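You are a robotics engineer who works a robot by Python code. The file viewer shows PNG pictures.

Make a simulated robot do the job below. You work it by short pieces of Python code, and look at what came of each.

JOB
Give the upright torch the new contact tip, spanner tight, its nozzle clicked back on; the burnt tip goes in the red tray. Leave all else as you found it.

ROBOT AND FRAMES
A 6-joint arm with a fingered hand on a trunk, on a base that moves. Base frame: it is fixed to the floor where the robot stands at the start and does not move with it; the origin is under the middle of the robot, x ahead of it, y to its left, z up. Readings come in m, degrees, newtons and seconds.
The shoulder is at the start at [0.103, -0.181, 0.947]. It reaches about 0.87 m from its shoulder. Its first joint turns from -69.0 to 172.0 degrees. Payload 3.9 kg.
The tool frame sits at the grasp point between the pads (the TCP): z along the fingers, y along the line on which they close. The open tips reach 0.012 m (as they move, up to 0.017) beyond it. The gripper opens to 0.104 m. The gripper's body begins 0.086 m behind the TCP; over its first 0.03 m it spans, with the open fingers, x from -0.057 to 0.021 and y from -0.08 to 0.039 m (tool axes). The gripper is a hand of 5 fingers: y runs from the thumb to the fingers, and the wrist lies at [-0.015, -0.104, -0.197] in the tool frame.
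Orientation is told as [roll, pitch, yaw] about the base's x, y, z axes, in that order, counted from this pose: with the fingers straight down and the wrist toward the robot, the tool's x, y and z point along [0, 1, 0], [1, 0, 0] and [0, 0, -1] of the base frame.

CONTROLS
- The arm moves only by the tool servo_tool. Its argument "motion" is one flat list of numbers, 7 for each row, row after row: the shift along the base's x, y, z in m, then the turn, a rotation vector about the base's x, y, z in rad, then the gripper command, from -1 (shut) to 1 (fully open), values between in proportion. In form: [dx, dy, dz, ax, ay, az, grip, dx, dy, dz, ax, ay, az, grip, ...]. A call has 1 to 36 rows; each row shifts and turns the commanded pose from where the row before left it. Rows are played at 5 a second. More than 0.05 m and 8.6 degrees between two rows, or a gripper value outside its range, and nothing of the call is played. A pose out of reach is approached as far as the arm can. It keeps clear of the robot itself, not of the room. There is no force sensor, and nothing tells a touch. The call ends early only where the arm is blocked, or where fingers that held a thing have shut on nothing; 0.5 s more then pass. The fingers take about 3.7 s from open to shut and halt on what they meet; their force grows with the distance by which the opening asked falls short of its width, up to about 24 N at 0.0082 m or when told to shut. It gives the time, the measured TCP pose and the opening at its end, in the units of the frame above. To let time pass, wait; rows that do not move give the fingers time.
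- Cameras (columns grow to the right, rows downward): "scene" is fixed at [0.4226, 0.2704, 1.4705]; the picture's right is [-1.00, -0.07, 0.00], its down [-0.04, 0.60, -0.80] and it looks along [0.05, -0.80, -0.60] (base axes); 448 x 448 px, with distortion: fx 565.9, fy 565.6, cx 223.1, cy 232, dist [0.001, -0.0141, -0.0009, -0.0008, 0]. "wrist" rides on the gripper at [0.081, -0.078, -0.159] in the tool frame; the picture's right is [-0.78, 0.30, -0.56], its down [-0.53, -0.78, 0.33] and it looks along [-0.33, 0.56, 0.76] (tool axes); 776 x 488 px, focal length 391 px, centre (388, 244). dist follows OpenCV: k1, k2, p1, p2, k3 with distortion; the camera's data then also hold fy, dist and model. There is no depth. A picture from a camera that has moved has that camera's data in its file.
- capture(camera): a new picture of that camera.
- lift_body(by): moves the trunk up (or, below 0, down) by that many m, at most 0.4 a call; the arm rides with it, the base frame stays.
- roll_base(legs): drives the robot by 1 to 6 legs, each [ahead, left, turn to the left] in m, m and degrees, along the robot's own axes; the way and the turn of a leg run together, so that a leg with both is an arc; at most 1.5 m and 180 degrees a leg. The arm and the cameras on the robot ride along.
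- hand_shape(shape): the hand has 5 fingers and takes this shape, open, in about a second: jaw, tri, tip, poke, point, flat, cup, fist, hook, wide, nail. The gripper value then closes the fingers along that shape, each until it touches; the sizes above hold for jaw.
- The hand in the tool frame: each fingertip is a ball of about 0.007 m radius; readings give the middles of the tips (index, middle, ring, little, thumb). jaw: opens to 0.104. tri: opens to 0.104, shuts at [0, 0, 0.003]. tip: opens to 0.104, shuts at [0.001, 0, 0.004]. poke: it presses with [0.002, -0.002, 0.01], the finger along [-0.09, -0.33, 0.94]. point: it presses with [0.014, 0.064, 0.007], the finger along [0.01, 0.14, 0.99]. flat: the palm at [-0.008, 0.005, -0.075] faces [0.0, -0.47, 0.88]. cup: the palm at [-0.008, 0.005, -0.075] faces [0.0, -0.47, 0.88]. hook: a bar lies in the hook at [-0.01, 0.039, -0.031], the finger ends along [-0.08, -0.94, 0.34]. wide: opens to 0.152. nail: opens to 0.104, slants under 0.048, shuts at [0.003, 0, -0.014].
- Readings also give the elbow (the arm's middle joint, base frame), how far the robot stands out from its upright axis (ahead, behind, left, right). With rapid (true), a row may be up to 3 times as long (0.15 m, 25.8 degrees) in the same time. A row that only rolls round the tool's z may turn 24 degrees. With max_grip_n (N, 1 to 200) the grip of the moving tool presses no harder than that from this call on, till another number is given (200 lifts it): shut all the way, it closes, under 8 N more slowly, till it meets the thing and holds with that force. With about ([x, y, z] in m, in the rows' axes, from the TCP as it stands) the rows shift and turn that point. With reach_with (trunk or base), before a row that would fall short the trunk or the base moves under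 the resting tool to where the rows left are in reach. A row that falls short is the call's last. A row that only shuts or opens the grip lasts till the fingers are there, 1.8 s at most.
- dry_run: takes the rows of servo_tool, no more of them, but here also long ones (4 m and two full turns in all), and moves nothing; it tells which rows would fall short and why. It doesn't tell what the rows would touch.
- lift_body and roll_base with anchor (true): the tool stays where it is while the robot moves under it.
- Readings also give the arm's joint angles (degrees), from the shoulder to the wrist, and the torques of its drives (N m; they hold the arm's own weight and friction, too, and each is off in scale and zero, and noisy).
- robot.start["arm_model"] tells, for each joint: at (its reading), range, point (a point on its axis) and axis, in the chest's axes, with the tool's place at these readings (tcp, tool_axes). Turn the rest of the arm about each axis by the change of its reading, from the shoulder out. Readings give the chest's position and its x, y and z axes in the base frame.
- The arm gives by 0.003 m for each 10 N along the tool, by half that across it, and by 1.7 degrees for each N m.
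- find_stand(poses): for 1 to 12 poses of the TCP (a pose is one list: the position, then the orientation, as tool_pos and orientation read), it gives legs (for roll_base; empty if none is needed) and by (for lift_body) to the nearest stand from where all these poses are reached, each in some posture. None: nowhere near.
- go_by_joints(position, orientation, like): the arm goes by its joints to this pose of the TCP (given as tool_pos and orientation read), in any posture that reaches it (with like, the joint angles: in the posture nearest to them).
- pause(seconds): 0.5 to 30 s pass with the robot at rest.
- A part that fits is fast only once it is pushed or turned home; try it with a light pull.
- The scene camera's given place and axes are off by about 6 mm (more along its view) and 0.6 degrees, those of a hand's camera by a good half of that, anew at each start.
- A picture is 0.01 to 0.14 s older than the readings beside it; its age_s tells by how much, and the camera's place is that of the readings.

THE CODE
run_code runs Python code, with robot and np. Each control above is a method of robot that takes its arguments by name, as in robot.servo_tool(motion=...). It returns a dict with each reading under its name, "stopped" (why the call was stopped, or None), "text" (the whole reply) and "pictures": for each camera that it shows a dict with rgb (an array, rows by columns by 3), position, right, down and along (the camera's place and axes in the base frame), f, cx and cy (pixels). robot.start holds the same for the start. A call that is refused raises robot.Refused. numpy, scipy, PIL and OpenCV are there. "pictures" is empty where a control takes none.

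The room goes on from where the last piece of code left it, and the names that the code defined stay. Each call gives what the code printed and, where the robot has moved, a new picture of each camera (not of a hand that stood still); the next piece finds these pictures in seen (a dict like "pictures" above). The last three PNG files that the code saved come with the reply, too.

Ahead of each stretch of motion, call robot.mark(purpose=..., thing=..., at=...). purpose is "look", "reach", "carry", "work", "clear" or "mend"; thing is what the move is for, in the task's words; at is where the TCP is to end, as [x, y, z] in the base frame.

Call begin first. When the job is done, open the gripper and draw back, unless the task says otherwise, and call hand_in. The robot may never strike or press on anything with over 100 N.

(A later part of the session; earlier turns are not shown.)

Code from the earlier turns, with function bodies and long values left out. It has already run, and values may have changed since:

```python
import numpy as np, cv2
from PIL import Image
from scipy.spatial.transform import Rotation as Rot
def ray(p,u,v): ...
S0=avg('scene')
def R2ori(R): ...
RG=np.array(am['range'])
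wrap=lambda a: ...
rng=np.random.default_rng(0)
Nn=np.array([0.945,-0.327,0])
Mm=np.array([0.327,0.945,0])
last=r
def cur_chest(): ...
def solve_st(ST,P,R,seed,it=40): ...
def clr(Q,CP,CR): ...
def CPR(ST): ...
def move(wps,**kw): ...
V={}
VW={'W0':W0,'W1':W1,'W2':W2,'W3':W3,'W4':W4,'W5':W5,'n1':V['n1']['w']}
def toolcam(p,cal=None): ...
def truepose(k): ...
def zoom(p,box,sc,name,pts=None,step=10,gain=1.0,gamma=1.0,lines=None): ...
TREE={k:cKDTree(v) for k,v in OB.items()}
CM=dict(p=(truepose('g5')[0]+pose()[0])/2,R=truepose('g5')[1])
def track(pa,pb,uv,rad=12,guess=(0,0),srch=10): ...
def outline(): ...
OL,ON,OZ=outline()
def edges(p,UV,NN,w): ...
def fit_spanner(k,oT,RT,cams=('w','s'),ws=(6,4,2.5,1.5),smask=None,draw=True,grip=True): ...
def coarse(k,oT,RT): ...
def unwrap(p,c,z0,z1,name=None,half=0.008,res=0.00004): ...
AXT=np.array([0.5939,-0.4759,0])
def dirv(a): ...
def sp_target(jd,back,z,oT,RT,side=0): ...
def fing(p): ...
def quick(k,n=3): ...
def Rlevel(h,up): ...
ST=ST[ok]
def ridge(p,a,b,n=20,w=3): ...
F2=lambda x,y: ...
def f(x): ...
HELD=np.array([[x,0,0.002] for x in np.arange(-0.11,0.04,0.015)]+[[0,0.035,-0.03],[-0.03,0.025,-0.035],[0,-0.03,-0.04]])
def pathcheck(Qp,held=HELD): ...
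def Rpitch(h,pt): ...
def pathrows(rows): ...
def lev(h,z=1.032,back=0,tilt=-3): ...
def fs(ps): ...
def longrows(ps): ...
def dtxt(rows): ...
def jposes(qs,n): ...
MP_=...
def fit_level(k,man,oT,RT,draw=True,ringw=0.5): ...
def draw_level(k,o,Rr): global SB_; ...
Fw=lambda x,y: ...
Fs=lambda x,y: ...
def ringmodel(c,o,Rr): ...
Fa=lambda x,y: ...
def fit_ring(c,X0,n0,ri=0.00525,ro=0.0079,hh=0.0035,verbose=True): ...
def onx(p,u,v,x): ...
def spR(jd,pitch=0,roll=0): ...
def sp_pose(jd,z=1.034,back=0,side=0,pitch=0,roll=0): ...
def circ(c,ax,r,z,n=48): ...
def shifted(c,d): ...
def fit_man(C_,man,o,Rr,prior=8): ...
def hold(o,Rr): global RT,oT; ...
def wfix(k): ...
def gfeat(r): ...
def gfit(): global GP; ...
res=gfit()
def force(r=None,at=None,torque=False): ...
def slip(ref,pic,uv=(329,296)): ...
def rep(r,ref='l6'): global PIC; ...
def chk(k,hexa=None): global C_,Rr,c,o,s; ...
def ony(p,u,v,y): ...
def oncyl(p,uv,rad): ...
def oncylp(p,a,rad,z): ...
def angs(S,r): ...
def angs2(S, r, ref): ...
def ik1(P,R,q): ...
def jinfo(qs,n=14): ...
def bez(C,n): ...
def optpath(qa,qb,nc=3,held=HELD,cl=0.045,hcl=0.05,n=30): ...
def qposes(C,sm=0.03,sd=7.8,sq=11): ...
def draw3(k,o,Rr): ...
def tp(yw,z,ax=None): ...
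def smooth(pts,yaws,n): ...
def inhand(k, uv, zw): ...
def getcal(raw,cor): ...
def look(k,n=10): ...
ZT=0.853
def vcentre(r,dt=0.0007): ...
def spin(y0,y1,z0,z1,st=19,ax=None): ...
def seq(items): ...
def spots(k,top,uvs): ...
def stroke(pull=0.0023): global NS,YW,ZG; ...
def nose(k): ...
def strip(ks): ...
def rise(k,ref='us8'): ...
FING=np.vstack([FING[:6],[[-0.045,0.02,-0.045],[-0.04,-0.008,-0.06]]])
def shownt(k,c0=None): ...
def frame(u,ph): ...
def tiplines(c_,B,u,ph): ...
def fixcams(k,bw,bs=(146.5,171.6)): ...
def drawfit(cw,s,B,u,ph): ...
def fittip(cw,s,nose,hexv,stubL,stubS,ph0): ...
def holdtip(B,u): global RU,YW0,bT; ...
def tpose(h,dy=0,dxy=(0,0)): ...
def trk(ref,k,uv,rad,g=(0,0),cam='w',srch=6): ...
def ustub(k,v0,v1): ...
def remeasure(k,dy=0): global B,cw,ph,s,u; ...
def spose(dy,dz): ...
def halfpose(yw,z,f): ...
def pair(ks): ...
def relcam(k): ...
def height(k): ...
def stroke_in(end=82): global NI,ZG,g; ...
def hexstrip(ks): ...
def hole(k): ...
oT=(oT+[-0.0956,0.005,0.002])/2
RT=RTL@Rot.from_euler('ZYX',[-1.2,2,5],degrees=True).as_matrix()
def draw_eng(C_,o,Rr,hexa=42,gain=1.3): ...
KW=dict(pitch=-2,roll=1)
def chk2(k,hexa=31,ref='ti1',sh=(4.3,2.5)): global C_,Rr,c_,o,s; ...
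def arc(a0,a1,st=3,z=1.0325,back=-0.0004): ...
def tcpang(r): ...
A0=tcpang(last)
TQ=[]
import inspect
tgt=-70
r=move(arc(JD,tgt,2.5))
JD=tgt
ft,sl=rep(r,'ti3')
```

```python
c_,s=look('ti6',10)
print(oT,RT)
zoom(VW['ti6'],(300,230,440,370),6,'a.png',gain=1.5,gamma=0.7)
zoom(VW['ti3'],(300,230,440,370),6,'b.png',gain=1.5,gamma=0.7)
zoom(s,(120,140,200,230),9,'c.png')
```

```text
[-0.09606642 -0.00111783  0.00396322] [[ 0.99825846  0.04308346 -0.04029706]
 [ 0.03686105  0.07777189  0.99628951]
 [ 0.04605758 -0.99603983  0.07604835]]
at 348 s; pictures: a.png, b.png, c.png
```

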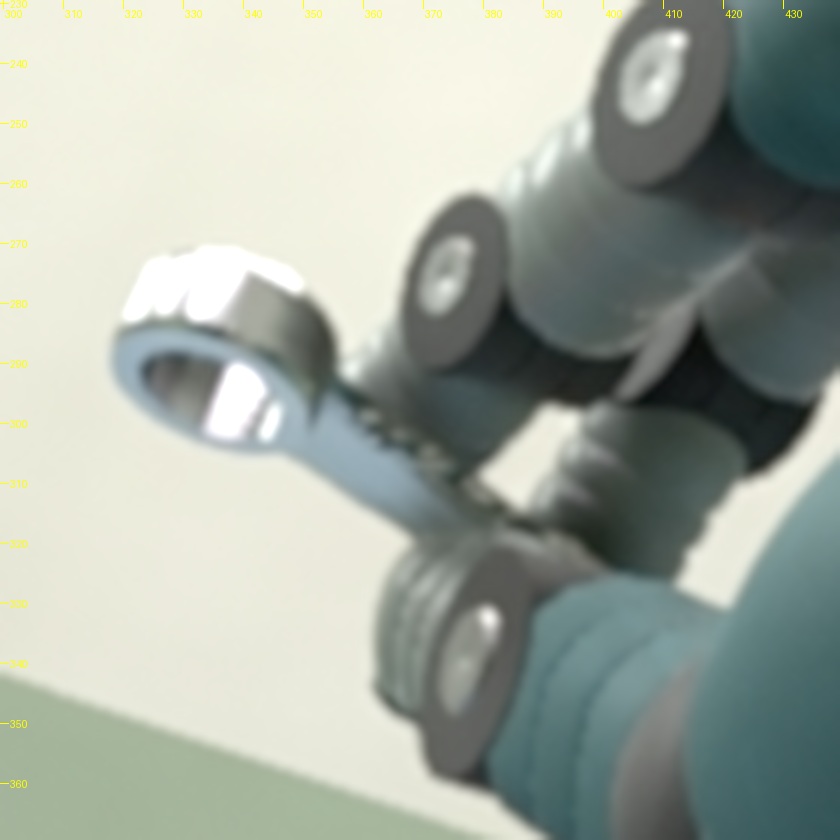

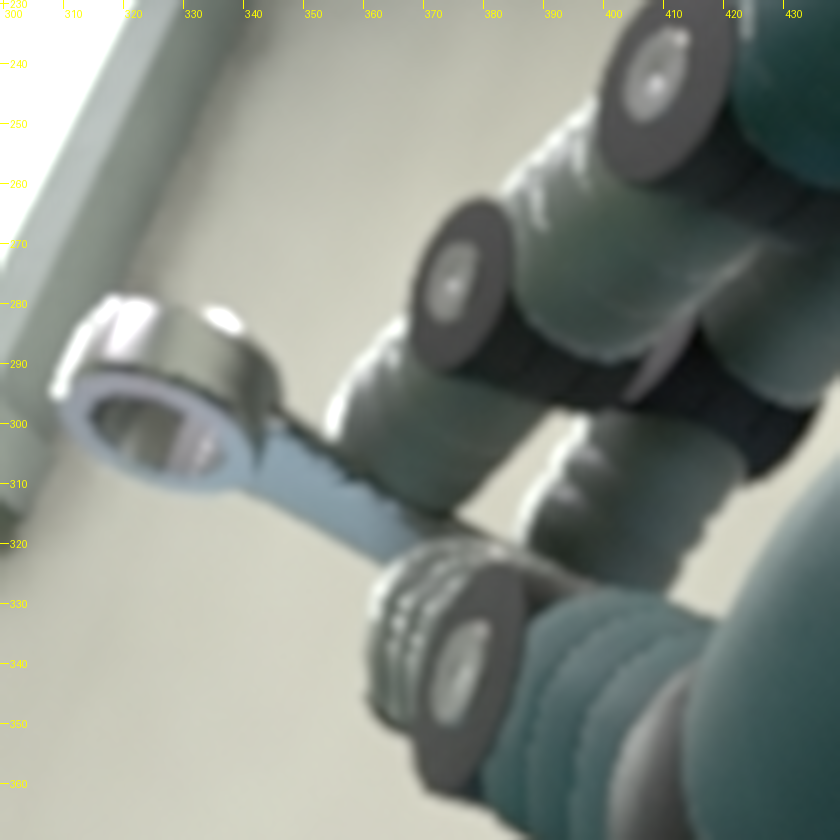

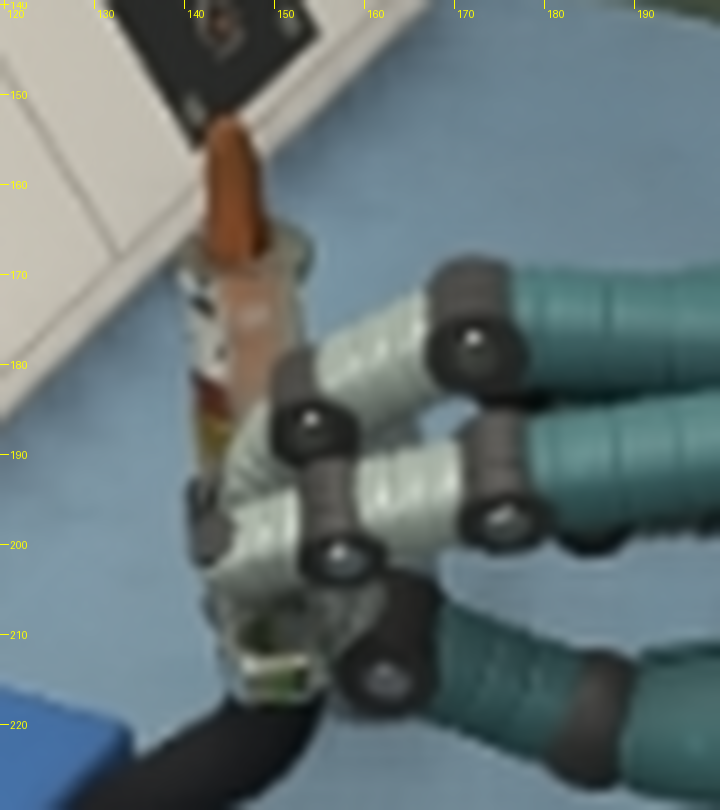

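```python
print({k:np.round(v,4) for k,v in MP_.items()})
for k,uv in (('ti3',(325.3,301)),('ti5',None),('ti6',(334.8,294))):
    P,R=truepose(k);rr=V[k]['r'];print(k,P.round(4),rr['tool_pos'],R2ori(R))
    if uv is None: 
        t,q=track(VW['ti3'],VW[k],(327,296),18);uv=(325.3+t[0],301+t[1])
    tc=toolcam(VW[k]);o_,d=ray(tc,*uv)
    oj=R.T@(AXT+[0,0,1.033]-P)
    print(' jaw in tool',oj.round(4))
    for L in (0.125,0.13,0.135):
        b=(o_-oj)@d;cc=(o_-oj)@(o_-oj)-L*L;t=-b-np.sqrt(b*b-cc);X=o_+t*d;W=P+R@X;v=W-AXT
        print('  L',L,X.round(4),W.round(4),np.degrees(np.arctan2(v[1],v[0])).round(1))
```

```text
{'tipP_b': array([-0.0105,  0.0028, -0.0043]), 'tipM_b': array([-0.0077, -0.0076, -0.0043]), 'tipP_t': array([-0.0102,  0.0033, -0.0003]), 'tipM_t': array([-0.0072, -0.0079, -0.0003]), 'apex_t': array([0.0056, 0.0015, 0.    ]), 'ring_t': array([0.1233, 0.0004, 0.0013]), 'ring_b': array([ 0.1233,  0.0004, -0.0057]), 'ring_c': array([ 0.1233,  0.0004, -0.0022]), 'apex_b': array([ 0.0056,  0.0015, -0.0045]), 'o': array([0., 0., 0.])}
ti3 [ 0.522  -0.4103  1.0314] [0.5215, -0.4111, 1.0313] [-175.07317015  -86.29345238 -138.26036793]
 jaw in tool [-0.0974  0.0009  0.0017]
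  L 0.125 [ 0.0275 -0.0024  0.0057] [ 0.5059 -0.3872  1.0292] 134.8
  L 0.13 [ 0.0319 -0.0085 -0.0082] [ 0.4936 -0.394   1.0223] 140.8
  L 0.135 [ 0.0353 -0.0131 -0.0189] [ 0.484  -0.3992  1.0169] 145.1
ti5 [ 0.5655 -0.3838  1.0327] [0.5658, -0.3841, 1.0328] [-176.47707663  -86.15757958 -170.96405386]
 jaw in tool [-0.0961 -0.0006  0.0077]
  L 0.125 [ 0.0287 -0.0031  0.0003] [ 0.5597 -0.3557  1.0296] 105.9
  L 0.13 [ 0.0323 -0.0082 -0.0111] [ 0.5481 -0.3546  1.0237] 110.7
  L 0.135 [ 0.0354 -0.0124 -0.0207] [ 0.5385 -0.3536  1.0188] 114.4
ti6 [ 0.5715 -0.3809  1.0318] [0.57, -0.3833, 1.0334] [-174.9404771   -86.41758452 -177.60284673]
 jaw in tool [-0.0971  0.      0.0099]
  L 0.125 [ 0.0273 -0.0007 -0.0022] [ 0.5658 -0.3541  1.0309] 103.0
  L 0.13 [ 0.0308 -0.0056 -0.0126] [ 0.5553 -0.352   1.0253] 107.3
  L 0.135 [ 0.0338 -0.0098 -0.0216] [ 0.5463 -0.3502  1.0205] 110.7
at 348 s; pictures: none, as the robot has not moved
```

```python
oT_old,RT_old=oT.copy(),RT.copy()
oT=np.array([-0.0964,-0.0008,0.0088]);RT=Rot.from_euler('y',6.4,degrees=True).as_matrix()@RT_old
print(RT.round(3),KW)
P,R=sp_pose(-63.4,1.0325,-0.0004,-0.0003,**KW);print(P.round(4),R2ori(R),np.degrees(Rot.from_matrix(R@CM['R'].T).as_rotvec()).round(1))
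P2,R2=sp_pose(-58.8,1.0325,0.0003,0,**KW);print(P2.round(4),R2ori(R2))
robot.mark(purpose='work',thing='new contact tip, with the spanner',at=P2.round(4).tolist())
r=move([(P,R,None,0.005,8),(P2,R2,None,0.005,8)]);JD=-58.8;rep(r,'ti6')
c_,s=look('un1',10)
zoom(VW['un1'],(300,230,440,370),6,'a.png',gain=1.5,gamma=0.7)
zoom(VW['un1'],(470,370,560,450),9,'b.png',gain=1.5)
zoom(s,(120,140,200,230),9,'c.png')
```

```text
[[ 0.997 -0.068 -0.032]
 [ 0.037  0.078  0.996]
 [-0.066 -0.995  0.08 ]] {'pitch': -2, 'roll': 1}
[ 0.5721 -0.3821  1.033 ] [ 178.03985163  -86.53685979 -170.32252721] [0.4 0.  0.2]
[ 0.5645 -0.3833  1.033 ] [ 178.03985163  -86.53685979 -165.72252721]
stopped: None | time: 349.0 | tool_pos: [0.5648, -0.3853, 1.0332] | orientation: [175.6, -86.5, -163.5] | width: 0.0 | joint angles: [-5.0, 11.4, 0.0, 77.7, 0.5, 58.8, 14.5] | joint torques: [6.89, 3.6, -0.08, 7.57, -1.01, 0.75, 0.02]
  dev mm [ 0.3 -2.   0.2] deg [ 0.2  0.  -0.2] tips [[0.0061, 0.0052, 0.0038], [-0.0072, 0.0048, 0.0038], [0.0, -0.0081, 0.0022]]
   F radial -1.5 tang 1.6 up -0.2 | torque on hand about tip 0.16 / 0.19 Nm | slip x,z mm (array([-1. ,  1.7]), 0.97) [-0.38 -2.   -1.09  0.   -0.27  0.1 ]
Traceback (most recent call last):
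  File "code176", line 8, in <module>
    c_,s=look('un1',10)
         ~~~~^^^^^^^^^^
  File "code124", line 10, in look
    assert k not in V and k not in VW,k
           ^^^^^^^^^^^^^^^^^^^^^^^^^^
AssertionError: un1
at 349 s; pictures: scene, wrist
```

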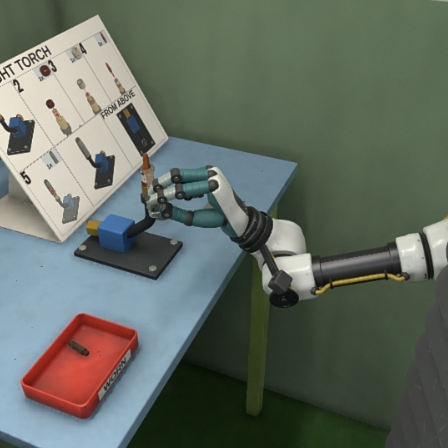

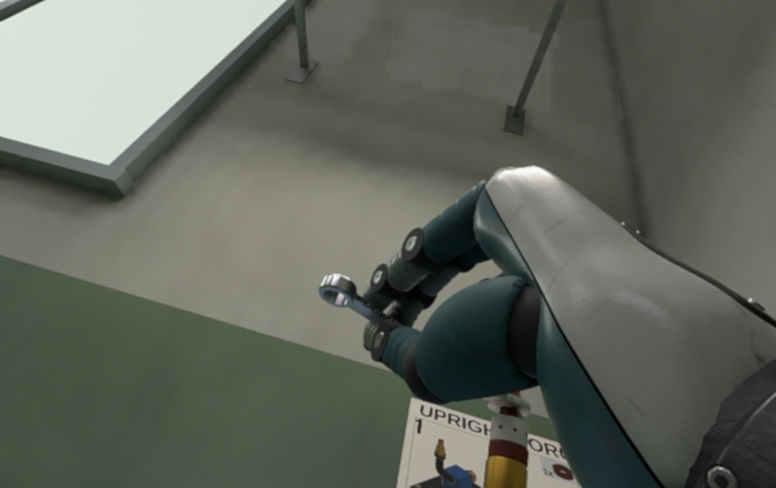

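```python
c_,s=look('unl1',10)
zoom(VW['unl1'],(300,230,440,370),6,'a.png',gain=1.5,gamma=0.7)
zoom(VW['unl1'],(470,370,560,450),9,'b.png',gain=1.5)
zoom(s,(120,140,200,230),9,'c.png')
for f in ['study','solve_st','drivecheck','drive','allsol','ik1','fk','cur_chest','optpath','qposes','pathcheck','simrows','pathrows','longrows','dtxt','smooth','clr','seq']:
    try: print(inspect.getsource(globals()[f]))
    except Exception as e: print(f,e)
print(last['text'])
```

```text
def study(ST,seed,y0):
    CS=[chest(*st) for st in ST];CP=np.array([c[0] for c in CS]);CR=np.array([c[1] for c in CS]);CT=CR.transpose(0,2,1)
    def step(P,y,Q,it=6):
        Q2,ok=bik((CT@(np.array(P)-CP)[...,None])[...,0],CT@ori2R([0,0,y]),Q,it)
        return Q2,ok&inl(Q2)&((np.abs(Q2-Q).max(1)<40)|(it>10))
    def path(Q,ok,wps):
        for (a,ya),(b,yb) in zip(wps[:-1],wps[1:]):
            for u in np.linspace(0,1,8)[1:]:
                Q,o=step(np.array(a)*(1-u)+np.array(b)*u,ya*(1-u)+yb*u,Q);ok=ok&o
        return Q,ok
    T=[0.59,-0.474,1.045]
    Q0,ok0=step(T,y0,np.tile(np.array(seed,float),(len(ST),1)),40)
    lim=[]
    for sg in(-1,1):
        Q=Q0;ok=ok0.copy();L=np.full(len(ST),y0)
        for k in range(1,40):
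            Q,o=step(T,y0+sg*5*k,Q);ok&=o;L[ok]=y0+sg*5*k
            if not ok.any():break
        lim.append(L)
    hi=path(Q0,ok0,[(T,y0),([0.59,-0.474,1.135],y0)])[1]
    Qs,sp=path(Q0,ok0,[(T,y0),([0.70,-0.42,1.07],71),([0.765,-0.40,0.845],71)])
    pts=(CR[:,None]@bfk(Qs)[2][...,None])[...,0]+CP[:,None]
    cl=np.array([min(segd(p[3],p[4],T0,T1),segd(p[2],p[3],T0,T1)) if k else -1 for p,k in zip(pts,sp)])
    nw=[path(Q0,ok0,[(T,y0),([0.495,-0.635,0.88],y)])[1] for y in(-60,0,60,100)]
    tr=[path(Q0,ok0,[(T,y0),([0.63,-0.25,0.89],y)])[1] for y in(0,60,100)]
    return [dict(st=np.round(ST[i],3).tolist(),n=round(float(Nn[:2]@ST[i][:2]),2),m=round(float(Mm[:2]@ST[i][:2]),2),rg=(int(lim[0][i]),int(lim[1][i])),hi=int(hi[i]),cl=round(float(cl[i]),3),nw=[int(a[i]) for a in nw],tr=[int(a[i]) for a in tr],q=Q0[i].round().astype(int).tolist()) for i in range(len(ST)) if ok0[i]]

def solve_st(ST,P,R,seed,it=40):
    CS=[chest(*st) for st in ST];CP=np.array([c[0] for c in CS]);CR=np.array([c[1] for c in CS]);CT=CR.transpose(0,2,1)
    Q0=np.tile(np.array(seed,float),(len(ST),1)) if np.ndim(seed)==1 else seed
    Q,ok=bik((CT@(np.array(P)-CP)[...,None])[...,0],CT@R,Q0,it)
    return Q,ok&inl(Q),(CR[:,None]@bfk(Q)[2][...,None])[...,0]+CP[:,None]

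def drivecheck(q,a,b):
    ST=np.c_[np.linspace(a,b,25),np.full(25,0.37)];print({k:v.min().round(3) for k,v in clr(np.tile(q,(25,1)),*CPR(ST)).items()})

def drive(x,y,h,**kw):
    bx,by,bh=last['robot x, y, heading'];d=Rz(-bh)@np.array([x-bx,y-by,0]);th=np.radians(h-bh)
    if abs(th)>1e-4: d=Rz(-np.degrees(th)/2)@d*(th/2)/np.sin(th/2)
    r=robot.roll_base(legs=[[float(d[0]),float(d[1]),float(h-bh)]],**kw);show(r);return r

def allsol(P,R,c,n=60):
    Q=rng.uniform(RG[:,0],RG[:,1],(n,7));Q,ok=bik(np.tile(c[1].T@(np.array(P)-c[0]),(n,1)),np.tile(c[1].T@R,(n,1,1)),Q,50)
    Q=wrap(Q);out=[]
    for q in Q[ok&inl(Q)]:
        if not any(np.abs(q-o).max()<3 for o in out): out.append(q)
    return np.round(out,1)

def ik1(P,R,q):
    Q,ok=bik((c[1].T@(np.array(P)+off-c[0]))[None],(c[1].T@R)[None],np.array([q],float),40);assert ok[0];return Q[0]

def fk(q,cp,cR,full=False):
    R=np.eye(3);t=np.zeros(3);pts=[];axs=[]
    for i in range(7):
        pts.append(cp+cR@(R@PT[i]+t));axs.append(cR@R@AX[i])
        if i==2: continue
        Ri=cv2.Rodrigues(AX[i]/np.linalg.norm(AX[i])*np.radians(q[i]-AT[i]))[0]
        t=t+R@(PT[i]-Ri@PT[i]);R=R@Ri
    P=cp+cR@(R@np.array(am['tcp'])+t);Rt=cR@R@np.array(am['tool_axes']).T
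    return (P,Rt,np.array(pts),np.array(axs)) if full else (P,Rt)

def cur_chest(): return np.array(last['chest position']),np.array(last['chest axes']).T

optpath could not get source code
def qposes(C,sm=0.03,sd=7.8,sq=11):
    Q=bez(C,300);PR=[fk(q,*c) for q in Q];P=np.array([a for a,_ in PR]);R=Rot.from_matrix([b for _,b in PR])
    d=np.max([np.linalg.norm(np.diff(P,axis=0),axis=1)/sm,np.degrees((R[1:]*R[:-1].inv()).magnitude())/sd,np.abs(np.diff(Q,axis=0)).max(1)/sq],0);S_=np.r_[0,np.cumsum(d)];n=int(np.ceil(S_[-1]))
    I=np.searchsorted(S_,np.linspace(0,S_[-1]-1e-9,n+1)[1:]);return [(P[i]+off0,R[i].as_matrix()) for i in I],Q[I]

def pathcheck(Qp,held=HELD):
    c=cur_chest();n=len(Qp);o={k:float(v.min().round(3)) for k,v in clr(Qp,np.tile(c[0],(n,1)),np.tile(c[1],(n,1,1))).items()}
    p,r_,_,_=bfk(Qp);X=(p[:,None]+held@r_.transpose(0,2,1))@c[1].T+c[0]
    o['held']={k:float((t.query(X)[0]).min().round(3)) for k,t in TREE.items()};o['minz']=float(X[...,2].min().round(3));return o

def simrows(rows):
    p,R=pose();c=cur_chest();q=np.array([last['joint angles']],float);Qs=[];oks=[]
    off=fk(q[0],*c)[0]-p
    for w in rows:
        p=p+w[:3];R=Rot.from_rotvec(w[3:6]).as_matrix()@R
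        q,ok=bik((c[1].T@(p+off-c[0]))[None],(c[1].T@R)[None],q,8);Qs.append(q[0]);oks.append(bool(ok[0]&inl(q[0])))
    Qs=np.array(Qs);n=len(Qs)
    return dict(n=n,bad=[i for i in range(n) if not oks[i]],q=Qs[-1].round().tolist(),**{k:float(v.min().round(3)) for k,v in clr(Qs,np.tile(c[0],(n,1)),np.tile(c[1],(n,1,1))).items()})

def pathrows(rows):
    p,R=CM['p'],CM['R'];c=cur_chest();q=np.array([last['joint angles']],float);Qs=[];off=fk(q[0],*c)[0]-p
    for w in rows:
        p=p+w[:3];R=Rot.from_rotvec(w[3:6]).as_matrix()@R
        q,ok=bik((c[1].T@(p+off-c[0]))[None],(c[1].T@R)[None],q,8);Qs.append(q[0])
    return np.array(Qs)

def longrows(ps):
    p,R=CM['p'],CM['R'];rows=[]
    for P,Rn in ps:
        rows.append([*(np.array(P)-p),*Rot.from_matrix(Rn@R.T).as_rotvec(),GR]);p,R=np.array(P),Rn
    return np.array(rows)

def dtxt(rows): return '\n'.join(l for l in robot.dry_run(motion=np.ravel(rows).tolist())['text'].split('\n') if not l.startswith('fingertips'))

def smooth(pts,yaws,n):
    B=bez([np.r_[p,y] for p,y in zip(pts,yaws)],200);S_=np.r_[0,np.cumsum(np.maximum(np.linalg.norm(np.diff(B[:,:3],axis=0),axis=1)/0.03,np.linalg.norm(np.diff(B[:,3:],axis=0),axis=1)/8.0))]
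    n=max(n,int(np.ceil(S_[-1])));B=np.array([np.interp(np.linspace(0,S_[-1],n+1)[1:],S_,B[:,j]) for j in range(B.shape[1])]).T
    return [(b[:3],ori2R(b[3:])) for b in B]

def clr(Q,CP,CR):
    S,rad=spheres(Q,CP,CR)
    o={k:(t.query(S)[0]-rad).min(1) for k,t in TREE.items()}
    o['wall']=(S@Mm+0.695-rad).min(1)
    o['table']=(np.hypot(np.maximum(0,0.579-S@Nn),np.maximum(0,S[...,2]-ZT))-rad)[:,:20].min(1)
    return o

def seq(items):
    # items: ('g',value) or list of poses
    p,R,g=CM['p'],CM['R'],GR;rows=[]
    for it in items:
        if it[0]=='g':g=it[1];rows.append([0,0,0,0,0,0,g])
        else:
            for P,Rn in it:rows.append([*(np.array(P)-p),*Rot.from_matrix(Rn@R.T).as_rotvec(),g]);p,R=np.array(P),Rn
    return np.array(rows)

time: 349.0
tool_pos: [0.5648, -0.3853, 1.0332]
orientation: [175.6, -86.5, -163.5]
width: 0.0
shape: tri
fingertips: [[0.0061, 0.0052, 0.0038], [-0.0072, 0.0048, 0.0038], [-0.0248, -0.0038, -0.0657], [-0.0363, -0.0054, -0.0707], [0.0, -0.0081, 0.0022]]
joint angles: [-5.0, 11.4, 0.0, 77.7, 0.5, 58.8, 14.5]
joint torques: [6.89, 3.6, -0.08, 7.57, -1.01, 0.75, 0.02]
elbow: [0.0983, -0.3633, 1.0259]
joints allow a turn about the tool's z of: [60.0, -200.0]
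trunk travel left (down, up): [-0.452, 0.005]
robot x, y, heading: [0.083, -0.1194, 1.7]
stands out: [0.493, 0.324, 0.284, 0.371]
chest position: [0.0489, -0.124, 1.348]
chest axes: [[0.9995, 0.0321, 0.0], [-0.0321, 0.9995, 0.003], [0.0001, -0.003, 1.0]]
at 349 s; pictures: a.png, b.png, c.png
```

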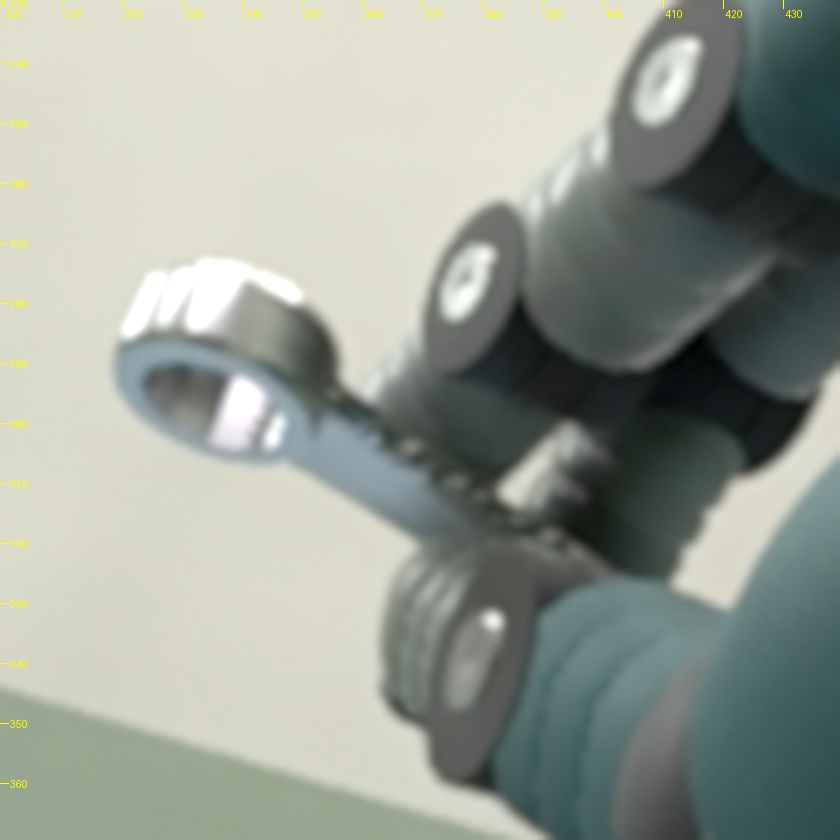

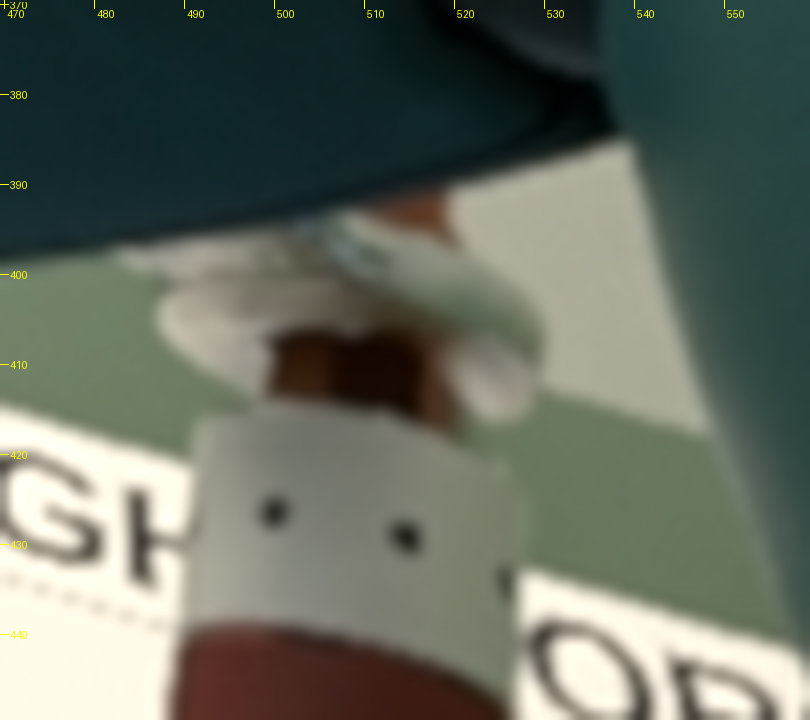

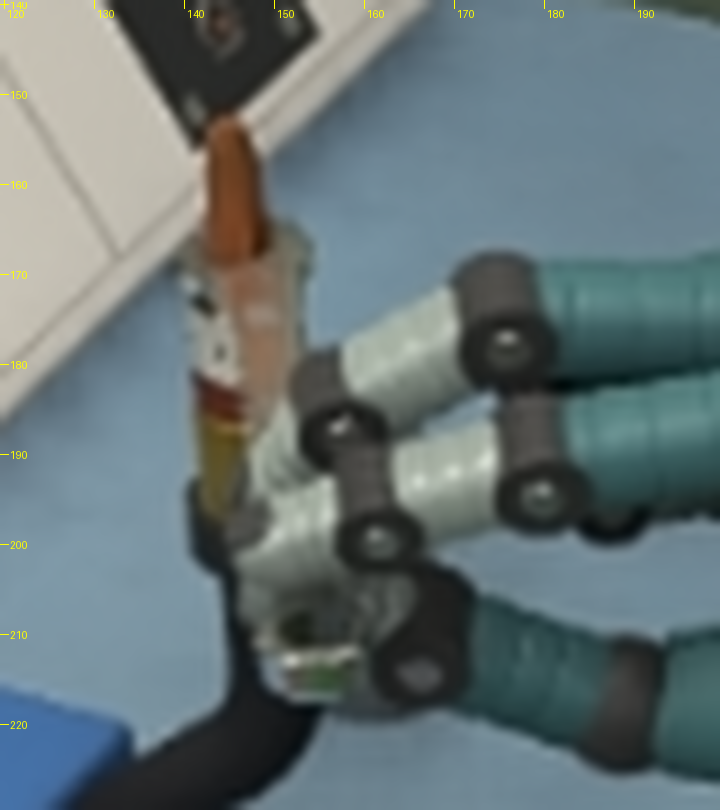

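```python
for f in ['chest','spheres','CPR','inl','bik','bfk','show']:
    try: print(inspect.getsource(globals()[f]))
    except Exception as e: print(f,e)
print(RG, HELD, FING, TREE.keys())
print(robot.start['text'][:1200])
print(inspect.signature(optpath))
Image.fromarray(np.asarray(S0['rgb']).astype(np.uint8)).resize((896,896),Image.LANCZOS).save('a.png')
print([ (k,V[k]['r']['robot x, y, heading'],V[k]['r']['stands out']) for k in list(V)[::8] if 'r' in V[k] and 'stands out' in V[k]['r']])
```

```text
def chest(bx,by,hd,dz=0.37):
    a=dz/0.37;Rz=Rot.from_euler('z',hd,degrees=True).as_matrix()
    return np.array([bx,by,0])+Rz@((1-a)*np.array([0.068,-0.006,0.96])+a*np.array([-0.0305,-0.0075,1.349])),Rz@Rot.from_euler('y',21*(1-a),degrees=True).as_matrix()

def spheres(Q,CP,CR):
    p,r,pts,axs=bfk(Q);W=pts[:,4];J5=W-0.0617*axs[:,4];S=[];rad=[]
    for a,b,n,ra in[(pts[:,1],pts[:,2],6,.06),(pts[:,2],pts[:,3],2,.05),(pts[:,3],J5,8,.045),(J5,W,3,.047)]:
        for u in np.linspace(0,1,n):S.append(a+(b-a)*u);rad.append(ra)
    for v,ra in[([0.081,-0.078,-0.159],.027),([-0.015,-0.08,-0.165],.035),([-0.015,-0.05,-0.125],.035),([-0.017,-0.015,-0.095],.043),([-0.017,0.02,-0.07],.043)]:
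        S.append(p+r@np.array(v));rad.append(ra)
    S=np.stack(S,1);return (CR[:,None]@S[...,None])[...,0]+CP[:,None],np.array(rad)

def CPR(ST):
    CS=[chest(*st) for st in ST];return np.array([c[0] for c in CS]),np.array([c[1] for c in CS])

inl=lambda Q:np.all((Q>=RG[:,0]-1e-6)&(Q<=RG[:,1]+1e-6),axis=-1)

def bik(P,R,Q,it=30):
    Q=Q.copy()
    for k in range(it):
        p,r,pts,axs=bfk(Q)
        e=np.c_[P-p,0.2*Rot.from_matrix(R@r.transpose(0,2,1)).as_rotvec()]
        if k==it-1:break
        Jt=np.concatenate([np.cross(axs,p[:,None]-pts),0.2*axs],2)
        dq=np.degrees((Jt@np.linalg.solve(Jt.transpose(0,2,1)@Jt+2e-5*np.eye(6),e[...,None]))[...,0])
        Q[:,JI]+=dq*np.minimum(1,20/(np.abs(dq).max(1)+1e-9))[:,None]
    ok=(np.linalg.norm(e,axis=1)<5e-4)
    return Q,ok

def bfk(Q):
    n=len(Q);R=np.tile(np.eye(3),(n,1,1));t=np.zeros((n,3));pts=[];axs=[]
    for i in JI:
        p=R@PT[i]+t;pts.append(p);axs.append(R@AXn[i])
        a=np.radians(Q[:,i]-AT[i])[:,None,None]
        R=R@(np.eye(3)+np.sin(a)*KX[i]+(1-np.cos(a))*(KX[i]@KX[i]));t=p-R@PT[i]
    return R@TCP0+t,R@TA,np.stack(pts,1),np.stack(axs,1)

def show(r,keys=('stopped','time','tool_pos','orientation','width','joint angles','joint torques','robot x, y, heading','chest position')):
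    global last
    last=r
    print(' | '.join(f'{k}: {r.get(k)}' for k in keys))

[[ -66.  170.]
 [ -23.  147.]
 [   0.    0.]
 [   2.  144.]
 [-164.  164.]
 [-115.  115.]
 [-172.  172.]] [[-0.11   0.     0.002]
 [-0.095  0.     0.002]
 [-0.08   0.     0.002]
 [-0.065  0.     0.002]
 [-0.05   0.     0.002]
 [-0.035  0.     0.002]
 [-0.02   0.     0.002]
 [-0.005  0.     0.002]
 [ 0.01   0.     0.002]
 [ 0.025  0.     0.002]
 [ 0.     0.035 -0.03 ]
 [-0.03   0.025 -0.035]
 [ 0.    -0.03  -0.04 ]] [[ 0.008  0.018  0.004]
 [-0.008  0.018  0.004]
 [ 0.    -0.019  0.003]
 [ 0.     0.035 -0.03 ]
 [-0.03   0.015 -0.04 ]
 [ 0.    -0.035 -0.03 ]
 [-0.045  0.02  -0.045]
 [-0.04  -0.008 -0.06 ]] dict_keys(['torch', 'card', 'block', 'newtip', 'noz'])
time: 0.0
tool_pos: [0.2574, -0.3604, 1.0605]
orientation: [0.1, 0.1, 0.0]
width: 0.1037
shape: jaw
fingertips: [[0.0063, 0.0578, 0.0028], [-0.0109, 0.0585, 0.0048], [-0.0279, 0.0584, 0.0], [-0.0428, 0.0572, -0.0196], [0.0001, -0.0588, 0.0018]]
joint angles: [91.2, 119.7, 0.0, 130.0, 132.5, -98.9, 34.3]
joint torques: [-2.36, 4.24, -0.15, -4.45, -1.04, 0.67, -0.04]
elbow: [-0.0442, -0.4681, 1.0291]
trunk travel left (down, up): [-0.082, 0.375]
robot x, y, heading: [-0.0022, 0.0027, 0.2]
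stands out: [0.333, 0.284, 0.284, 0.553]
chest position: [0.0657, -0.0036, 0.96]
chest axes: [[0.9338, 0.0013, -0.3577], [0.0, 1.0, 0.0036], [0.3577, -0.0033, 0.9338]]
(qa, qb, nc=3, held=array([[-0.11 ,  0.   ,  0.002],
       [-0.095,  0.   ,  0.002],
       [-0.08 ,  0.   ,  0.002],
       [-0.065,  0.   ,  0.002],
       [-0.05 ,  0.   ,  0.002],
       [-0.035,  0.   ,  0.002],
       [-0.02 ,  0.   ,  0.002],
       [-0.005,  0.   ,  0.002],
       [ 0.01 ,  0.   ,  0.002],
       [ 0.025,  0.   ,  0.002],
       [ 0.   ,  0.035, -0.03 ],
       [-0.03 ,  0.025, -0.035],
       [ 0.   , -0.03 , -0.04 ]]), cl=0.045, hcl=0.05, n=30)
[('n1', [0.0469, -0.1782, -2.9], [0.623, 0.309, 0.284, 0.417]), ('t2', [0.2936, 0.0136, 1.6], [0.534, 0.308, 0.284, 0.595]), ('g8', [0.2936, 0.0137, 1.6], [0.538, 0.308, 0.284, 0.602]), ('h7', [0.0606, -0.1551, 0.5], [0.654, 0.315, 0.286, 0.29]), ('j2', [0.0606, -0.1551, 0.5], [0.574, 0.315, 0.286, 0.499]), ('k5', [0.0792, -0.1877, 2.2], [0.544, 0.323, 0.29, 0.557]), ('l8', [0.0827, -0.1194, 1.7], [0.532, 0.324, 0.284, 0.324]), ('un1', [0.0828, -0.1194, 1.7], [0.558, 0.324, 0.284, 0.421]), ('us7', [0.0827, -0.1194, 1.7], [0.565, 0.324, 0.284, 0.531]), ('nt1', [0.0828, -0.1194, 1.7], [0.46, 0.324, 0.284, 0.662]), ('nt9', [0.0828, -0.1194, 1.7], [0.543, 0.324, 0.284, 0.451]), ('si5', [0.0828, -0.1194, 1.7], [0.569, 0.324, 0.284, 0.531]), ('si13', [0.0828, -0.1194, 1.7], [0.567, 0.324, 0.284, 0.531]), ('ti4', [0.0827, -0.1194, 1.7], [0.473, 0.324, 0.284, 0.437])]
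at 349 s; pictures: a.png
```

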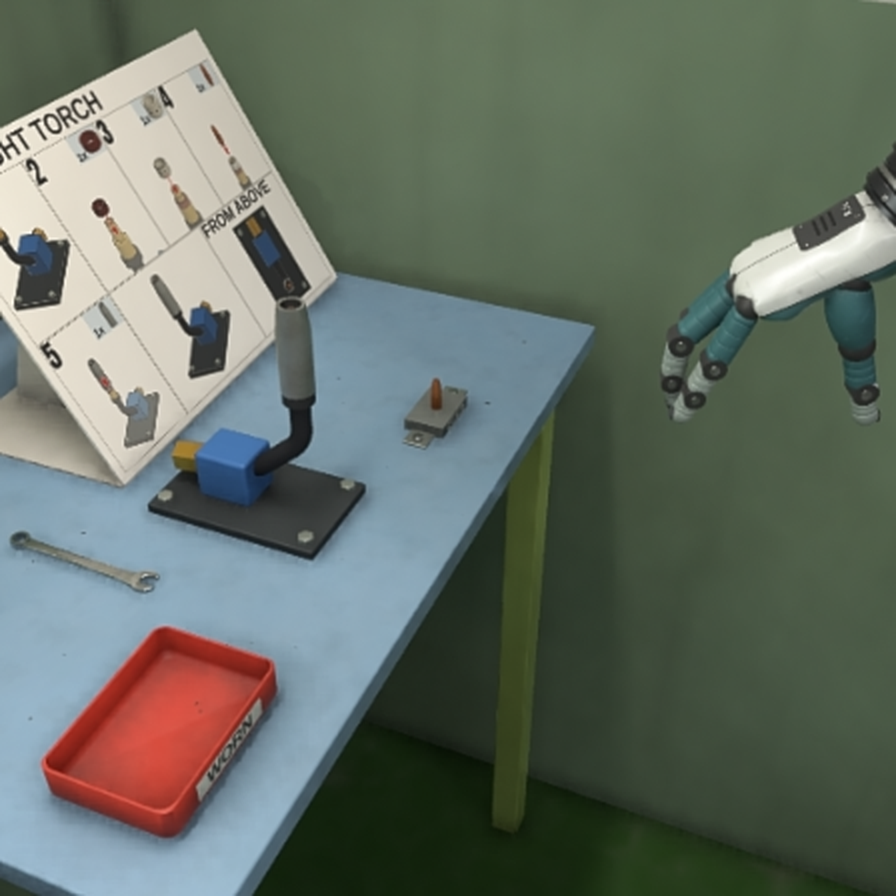

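```python
print(OL.min(0),OL.max(0),OZ.min(0),OZ.max(0))
SPP=np.r_[np.c_[OL,OZ[:,0]],np.c_[OL,OZ[:,1]]]
def place_pose(d=-18.9,tilt=25,dz=0,jaw=(0.709,-0.383)):
    # spanner on its edge, both heads on the table
    best=None
    for pit in np.arange(-8,8,0.1):
        Rr=Rot.from_euler('ZYX',[d,pit,90-tilt],degrees=True).as_matrix();X=SPP@Rr.T
        a,b=X[SPP[:,0]<0.03,2].min(),X[SPP[:,0]>0.1,2].min()
        if best is None or abs(a-b)<best[0]:best=(abs(a-b),Rr,a,pit)
    _,Rr,a,pit=best;mid=np.array([*jaw,0])+0.06*dirv(-18.9)
    o=mid-0.06*dirv(d)-0.006*dirv(d+90)+[0,0,ZT-a+dz]
    R=Rr@RT.T;U,_,Vt=np.linalg.svd(R);R=U@Vt
    return o-R@oT,R
c=cur_chest()
for d,t in((-18.9,25),(-10,25),(-18.9,15)):
    P,R=place_pose(d,t);print(d,t,P.round(4),R2ori(R).round(1),R.round(2).T.tolist())
    print(robot.find_stand(poses=[[*map(float,P),*map(float,R2ori(R))]])['text'])
P,R=place_pose(-15,22)
ST=np.array([[*(n*Nn+m*Mm)[:2],h,dz] for n in(0.15,0.2,0.24,0.275) for m in np.arange(-0.15,0.5,0.05) for h in range(-60,21,10) for dz in(0.37,0.25,0.1)])
res=[]
for sd in range(10):
    Q,ok,pts=solve_st(ST,P,R,rng.uniform(RG[:,0],RG[:,1],(len(ST),7)),50)
    Q=wrap(Q)
    for i in np.where(ok)[0]:
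        if not any(j==i and np.abs(q-Q[i]).max()<3 for j,q in res):res.append((i,Q[i]))
print(len(res))
res.sort(key=lambda a:a[0])
for i,q in res:
    if ST[i][3]==0.37 and ST[i][2] in(0,-20,-40):print(round(Nn[:2]@ST[i][:2],2),round(Mm[:2]@ST[i][:2],2),ST[i][2:],q.round().astype(int))
```

```text
[-0.0101561  -0.01097272] [0.068      0.01138465] [-0.0006 -0.0045] [ 0.     -0.0039]
Traceback (most recent call last):
  File "code179", line 16, in <module>
    P,R=place_pose(d,t);print(d,t,P.round(4),R2ori(R).round(1),R.round(2).T.tolist())
        ~~~~~~~~~~^^^^^
  File "code179", line 8, in place_pose
    a,b=X[SPP[:,0]<0.03,2].min(),X[SPP[:,0]>0.1,2].min()
                                 ~~~~~~~~~~~~~~~~~~~~~^^
ValueError: zero-size array to reduction operation minimum which has no identity
at 349 s; pictures: none, as the robot has not moved
```

```python
an=np.linspace(0,2*np.pi,24,endpoint=False)
SPP=np.r_[np.c_[OL,OZ[:,0]],np.c_[OL,OZ[:,1]],*[np.c_[0.1233+0.0078*np.cos(an),0.0004+0.0078*np.sin(an),np.full(24,z)] for z in(0.0013,-0.0057)]]
c=cur_chest()
for d,t in((-18.9,25),(-10,25),(-18.9,15)):
    P,R=place_pose(d,t);print(d,t,P.round(4),R2ori(R).round(1),R.round(2).T.tolist())
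    print(robot.find_stand(poses=[[*map(float,P),*map(float,R2ori(R))]])['text'][:300])
P,R=place_pose(-15,22)
ST=np.array([[*(n*Nn+m*Mm)[:2],h,dz] for n in(0.15,0.2,0.24,0.275) for m in np.arange(-0.15,0.5,0.05) for h in range(-60,21,10) for dz in(0.37,0.25,0.1)])
res=[]
for sd in range(10):
    Q,ok,pts=solve_st(ST,P,R,rng.uniform(RG[:,0],RG[:,1],(len(ST),7)),50)
    Q=wrap(Q)
    for i in np.where(ok)[0]:
        if not any(j==i and np.abs(q-Q[i]).max()<3 for j,q in res):res.append((i,Q[i]))
print(len(res))
res.sort(key=lambda a:a[0])
for i,q in res:
    if ST[i][3]==0.37 and ST[i][2] in(0,-20,-40):print(round(Nn[:2]@ST[i][:2],2),round(Mm[:2]@ST[i][:2],2),ST[i][2:],q.round().astype(int))
```

```text
-18.9 25 [ 0.7997 -0.4166  0.8634] [  -6.4  -29.4 -105.7] [[0.94, -0.32, -0.1], [-0.24, -0.84, 0.49], [-0.24, -0.44, -0.87]]
legs: [[0.225, 0.225, 0.0]]
by: -0.3
-10 25 [ 0.8015 -0.4112  0.8634] [ -6.4 -29.4 -96.8] [[0.98, -0.17, -0.1], [-0.1, -0.87, 0.49], [-0.17, -0.47, -0.87]]
legs: [[0.225, 0.075, 0.0]]
by: -0.2
-18.9 15 [ 0.7997 -0.4168  0.8636] [  -6.1  -19.4 -106.1] [[0.95, -0.31, -0.1], [-0.26, -0.91, 0.33], [-0.19, -0.29, -0.94]]
legs: [[0.15, 0.075, 0.0], [0.0, 0.0, 15.0]]
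by: -0.3
490
0.27 0.15 [0.   0.37] [ 47  13   0  28 126  89 -81]
0.27 0.2 [0.   0.37] [ 43  17   0  34 129  87 -84]
0.27 0.2 [0.   0.37] [ 57  17   0   5 124  78 -73]
0.27 0.25 [0.   0.37] [ 42  22   0  33 132  83 -86]
0.27 0.3 [0.   0.37] [ 46  26   0  23 133  76 -84]
at 349 s; pictures: scene, wrist
```

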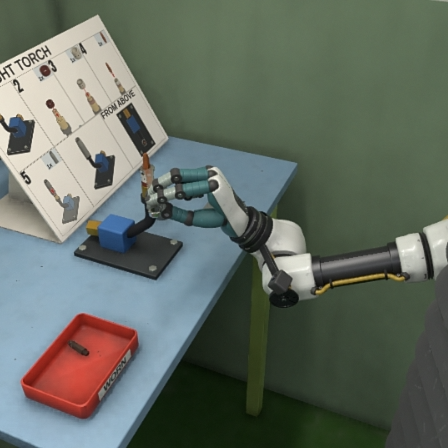

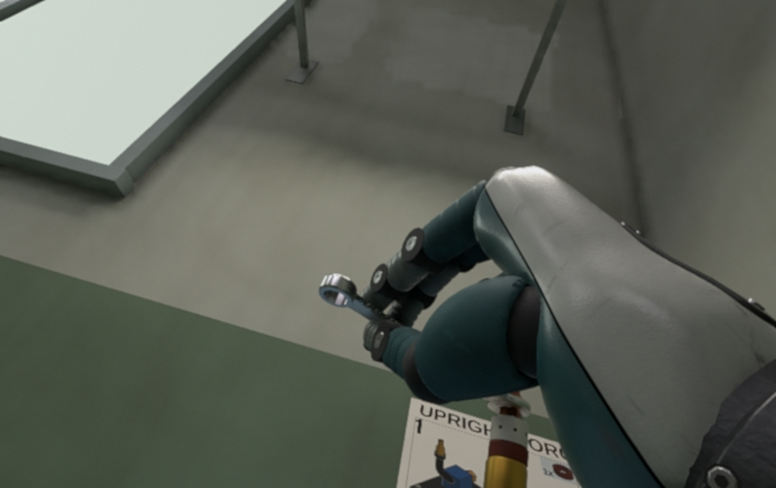

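```python
for i,q in res:
    if Mm[:2]@ST[i][:2]<0.16 and q[3]>25 and ST[i][2] in(-10,0,10,20):
        cl_={k:float(v.min().round(2)) for k,v in clr(q[None],*CPR(ST[i:i+1])).items()}
        print(round(Nn[:2]@ST[i][:2],2),round(Mm[:2]@ST[i][:2],2),ST[i][2:],q.round().astype(int),cl_['table'],cl_['torch'],cl_['card'])
```

```text
8 -111   79] -0.02 0.16 0.07
0.15 0.05 [20.    0.25] [ 55  31   0  42 136 105 -93] 0.08 0.16 0.07
0.15 0.1 [-10.    0.1] [  83    0    0   45  113  106 -114] 0.05 0.16 0.07
0.15 0.1 [0.  0.1] [  76    7    0   38  -61 -105   81] 0.0 0.16 0.07
0.15 0.1 [0.  0.1] [  73   13    0   64  117  112 -122] -0.0 0.16 0.07
0.15 0.1 [10.   0.1] [  67   21    0   52  -54 -110   76] -0.03 0.16 0.07
0.15 0.1 [20.    0.25] [ 54  27   0  25 -43 -95 102] 0.04 0.16 0.07
0.15 0.1 [20.   0.1] [-38 137   0  85  91 -88 140] 0.06 0.16 0.07
0.15 0.15 [-10.    0.1] [  80    5    0   50  115  104 -118] 0.03 0.16 0.07
0.15 0.15 [0.  0.1] [  74   12    0   42  -58 -102   78] -0.0 0.16 0.07
0.15 0.15 [0.  0.1] [  71   20    0   66  122  110 -123] -0.01 0.16 0.07
0.15 0.15 [10.   0.1] [  64   26    0   55  -49 -108   74] -0.03 0.16 0.07
0.15 0.15 [20.    0.25] [ 46  42   0  48 147 102 -96] 0.08 0.16 0.07
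0.15 0.15 [20.    0.25] [ 49  31   0  29 -39 -93  99] 0.04 0.16 0.07
0.15 0.15 [20.   0.1] [  51   43    0   65  -33 -115   77] -0.03 0.16 0.07
0.15 0.15 [20.   0.1] [-34 127   0  85  82 -90 138] 0.06 0.16 0.07
0.2 -0.05 [10.    0.25] [ 65   8   0  32 122 109 -88] 0.08 0.13 0.07
0.2 -0.05 [20.    0.25] [  54   12    0   32  -49 -109  105] 0.04 0.16 0.07
0.2 0.0 [-10.    0.1] [  79  -15    0   31  -70 -111   88] 0.02 0.16 0.07
0.2 0.0 [-10.    0.1] [  75  -12    0   60  101  115 -119] 0.01 0.16 0.07
0.2 0.0 [0.  0.1] [  71   -4    0   49  -69 -114   79] -0.02 0.16 0.07
0.2 0.0 [20.    0.25] [  48   17    0   42  -46 -109  101] 0.04 0.16 0.07
0.2 0.05 [-10.    0.1] [  75  -11    0   40  -71 -108   81] 0.0 0.16 0.07
0.2 0.05 [0.   0.25] [ 64   6   0  36 120 103 -93] 0.08 0.16 0.07
0.2 0.05 [0.  0.1] [  68    1    0   55  -67 -112   75] -0.04 0.16 0.07
0.2 0.05 [10.    0.25] [  54   11    0   33  -53 -102  101] 0.04 0.16 0.07
0.2 0.05 [10.    0.25] [  51   18    0   57  127  111 -100] 0.08 0.15 0.07
0.2 0.05 [20.    0.25] [  42   22    0   49  -42 -109   98] 0.04 0.16 0.07
0.2 0.05 [20.   0.1] [-36 141   0  72 -84  91 -54] 0.08 0.16 0.07
0.2 0.1 [-10.    0.1] [  69   -1    0   73  107  112 -127] -0.03 0.16 0.07
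0.2 0.1 [-10.    0.1] [  72   -6    0   47  -69 -106   77] -0.01 0.16 0.07
0.2 0.1 [0.   0.25] [ 58  11   0  46 123 102 -99] 0.08 0.16 0.07
0.2 0.1 [0.  0.1] [  65    7    0   60  -63 -111   71] -0.05 0.16 0.07
0.2 0.1 [10.    0.25] [  49   15    0   40  -50 -101   97] 0.04 0.16 0.07
0.2 0.1 [20.    0.25] [  37   28    0   53  -37 -108   96] 0.04 0.16 0.07
0.2 0.1 [20.   0.1] [-28 130   0 100  86 -96 148] 0.07 0.15 0.07
0.2 0.1 [20.   0.1] [-32 133   0  74 -93  92 -55] 0.08 0.16 0.07
0.2 0.15 [-10.    0.1] [  68    5    0   75  112  110 -129] -0.03 0.16 0.07
0.2 0.15 [0.   0.25] [  55   16    0   51  126  101 -102] 0.08 0.16 0.07
0.2 0.15 [0.  0.1] [  63   13    0   63  -59 -109   69] -0.05 0.16 0.07
0.2 0.15 [10.    0.25] [ 46  20   0  43 -46 -99  94] 0.04 0.16 0.07
0.2 0.15 [10.    0.25] [  44   30    0   63  139  108 -102] 0.08 0.16 0.07
0.2 0.15 [10.   0.1] [-36 145   0  95  92 -85 145] 0.07 0.16 0.07
0.2 0.15 [10.   0.1] [-39 145   0  69 -86  84 -59] 0.08 0.16 0.07
0.2 0.15 [20.    0.25] [  33   33    0   56  -32 -106   96] 0.04 0.16 0.07
0.2 0.15 [20.   0.1] [ -22  117    0  100   73 -103  143] 0.07 0.13 0.07
0.24 -0.05 [0.   0.25] [ 62  -4   0  39 114 111 -91] 0.08 0.13 0.07
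0.24 -0.05 [10.    0.25] [  54    0    0   35  -58 -110  104] 0.04 0.15 0.07
0.24 0.0 [0.   0.25] [ 54   0   0  54 114 111 -99] 0.08 0.15 0.07
0.24 0.0 [0.   0.25] [  58   -5    0   26  -62 -104  105] 0.04 0.16 0.07
0.24 0.0 [10.    0.25] [  48    5    0   45  -56 -110   99] 0.04 0.16 0.07
0.24 0.05 [-10.     0.25] [ 60  -6   0  43 112 104 -97] 0.08 0.16 0.07
0.24 0.05 [-10.    0.1] [  66  -12    0   57  -76 -111   73] -0.04 0.16 0.07
0.24 0.05 [-10.    0.1] [  64  -10    0   83   97  114 -132] -0.05 0.16 0.07
0.24 0.05 [0.   0.25] [  53   -1    0   37  -61 -103   99] 0.04 0.16 0.07
0.24 0.05 [0.   0.25] [  50    5    0   62  117  110 -104] 0.08 0.16 0.07
0.24 0.05 [10.    0.25] [  43   10    0   52  -54 -109   95] 0.04 0.16 0.07
0.24 0.1 [-10.     0.25] [  55   -1    0   52  114  102 -102] 0.08 0.16 0.07
0.24 0.1 [-10.    0.1] [  62   -3    0   87  102  113 -135] -0.06 0.16 0.07
0.24 0.1 [-10.    0.1] [  64   -7    0   62  -73 -109   69] -0.05 0.16 0.07
0.24 0.1 [0.   0.25] [  49    4    0   43  -59 -101   95] 0.04 0.16 0.07
0.24 0.1 [0.  0.1] [  58    6    0   72  -66 -114   66] -0.06 0.16 0.07
0.24 0.1 [10.    0.25] [  40   15    0   56  -49 -107   92] 0.04 0.16 0.07
0.24 0.1 [20.    0.37] [ 34  29   0  41 144  99 -80] 0.08 0.16 0.07
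0.24 0.1 [20.    0.25] [  28   28    0   68  -35 -115   95] 0.03 0.16 0.07
0.24 0.1 [20.   0.1] [ -21  124    0  110   82 -104  154] 0.08 0.12 0.07
0.24 0.15 [-10.     0.25] [ 56  -2   0  30 -63 -93  97] 0.04 0.16 0.07
0.24 0.15 [-10.    0.1] [  63   -1    0   65  -68 -107   67] -0.06 0.16 0.07
0.24 0.15 [-10.    0.1] [  61    5    0   89  109  113 -136] -0.06 0.16 0.07
0.24 0.15 [0.   0.25] [ 46   9   0  47 -56 -99  92] 0.04 0.16 0.07
0.24 0.15 [0.   0.25] [  44   17    0   69  127  108 -107] 0.07 0.16 0.07
0.24 0.15 [0.  0.1] [  56   13    0   75  -60 -113   64] -0.06 0.16 0.07
0.24 0.15 [10.    0.25] [  36   21    0   60  -44 -106   91] 0.03 0.16 0.07
0.24 0.15 [10.   0.1] [-33 143   0  81 -89  87 -52] 0.08 0.16 0.07
0.24 0.15 [10.   0.1] [-30 141   0 106  88 -89 151] 0.07 0.16 0.07
0.24 0.15 [20.    0.37] [ 32  24   0  26 -38 -88 114] 0.05 0.16 0.07
0.24 0.15 [20.    0.25] [  23   35    0   71  -28 -114   97] 0.04 0.16 0.07
0.27 -0.1 [10.    0.25] [  52   -6    0   38  -61 -115  106] 0.04 0.13 0.07
0.27 -0.05 [0.   0.25] [  50   -7    0   61  108  115 -101] 0.08 0.13 0.07
0.27 -0.05 [10.    0.25] [  46   -1    0   49  -61 -114   99] 0.04 0.14 0.07
0.27 0.0 [-10.     0.25] [  57  -16    0   25  -69 -103  106] 0.04 0.16 0.07
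0.27 0.0 [-10.     0.25] [  53  -13    0   55  106  108 -100] 0.08 0.16 0.07
0.27 0.0 [-10.    0.1] [  62  -19    0   62  -83 -114   72] -0.05 0.16 0.07
0.27 0.0 [0.   0.25] [  46   -2    0   70  110  114 -106] 0.07 0.15 0.07
0.27 0.0 [0.   0.25] [  48   -7    0   44  -65 -108   98] 0.04 0.16 0.07
0.27 0.0 [10.    0.25] [  41    4    0   57  -59 -113   94] 0.03 0.16 0.07
0.27 0.0 [20.    0.37] [ 34  19   0  47 137 108 -79] 0.08 0.12 0.07
0.27 0.05 [-10.     0.25] [  52  -12    0   36  -69 -102   99] 0.04 0.16 0.07
0.27 0.05 [-10.     0.25] [  49   -8    0   64  108  107 -106] 0.08 0.16 0.07
0.27 0.05 [-10.    0.1] [  58  -13    0   93   91  113 -138] -0.06 0.16 0.07
0.27 0.05 [0.   0.25] [  44   -2    0   52  -64 -106   93] 0.04 0.16 0.07
0.27 0.05 [0.   0.25] [  42    4    0   76  114  113 -109] 0.05 0.16 0.07
0.27 0.05 [10.    0.25] [  37    9    0   63  -55 -113   91] 0.02 0.16 0.07
0.27 0.05 [20.    0.37] [ 28  25   0  54 142 109 -81] 0.08 0.12 0.07
0.27 0.05 [20.   0.1] [-27 137   0  92 -88  96 -41] 0.08 0.14 0.07
0.27 0.1 [-10.     0.25] [ 49  -7   0  43 -67 -99  94] 0.04 0.16 0.07
0.27 0.1 [-10.     0.25] [  46   -2    0   69  112  105 -109] 0.07 0.16 0.07
0.27 0.1 [-10.    0.1] [  56   -5    0   97   98  114 -140] -0.06 0.16 0.07
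0.27 0.1 [-10.    0.1] [  58   -8    0   72  -76 -110   64] -0.06 0.16 0.07
0.27 0.1 [0.   0.25] [  41    3    0   57  -60 -105   90] 0.03 0.16 0.07
0.27 0.1 [10.    0.37] [ 35  19   0  47 134 100 -84] 0.08 0.16 0.07
0.27 0.1 [10.    0.25] [  33   15    0   68  -50 -112   90] 0.02 0.16 0.07
0.27 0.1 [20.    0.37] [ 25  19   0  42 -38 -99 112] 0.05 0.16 0.07
0.27 0.1 [20.    0.37] [ 23  30   0  58 148 107 -82] 0.08 0.13 0.07
0.27 0.1 [20.   0.1] [ -19  125    0   94 -100  102  -44] 0.08 0.13 0.07
0.27 0.15 [0.   0.37] [ 47  13   0  28 126  89 -81] 0.08 0.16 0.07
0.27 0.15 [0.   0.25] [  39    9    0   60  -56 -103   88] 0.03 0.16 0.07
0.27 0.15 [10.    0.37] [ 34  15   0  29 -47 -90 112] 0.05 0.16 0.07
0.27 0.15 [10.    0.37] [ 31  24   0  51 138  99 -85] 0.08 0.16 0.07
0.27 0.15 [10.    0.25] [  29   21    0   71  -44 -110   89] 0.02 0.16 0.07
0.27 0.15 [10.   0.1] [-25 137   0 115  85 -94 156] 0.08 0.16 0.07
at 349 s; pictures: none, as the robot has not moved
```

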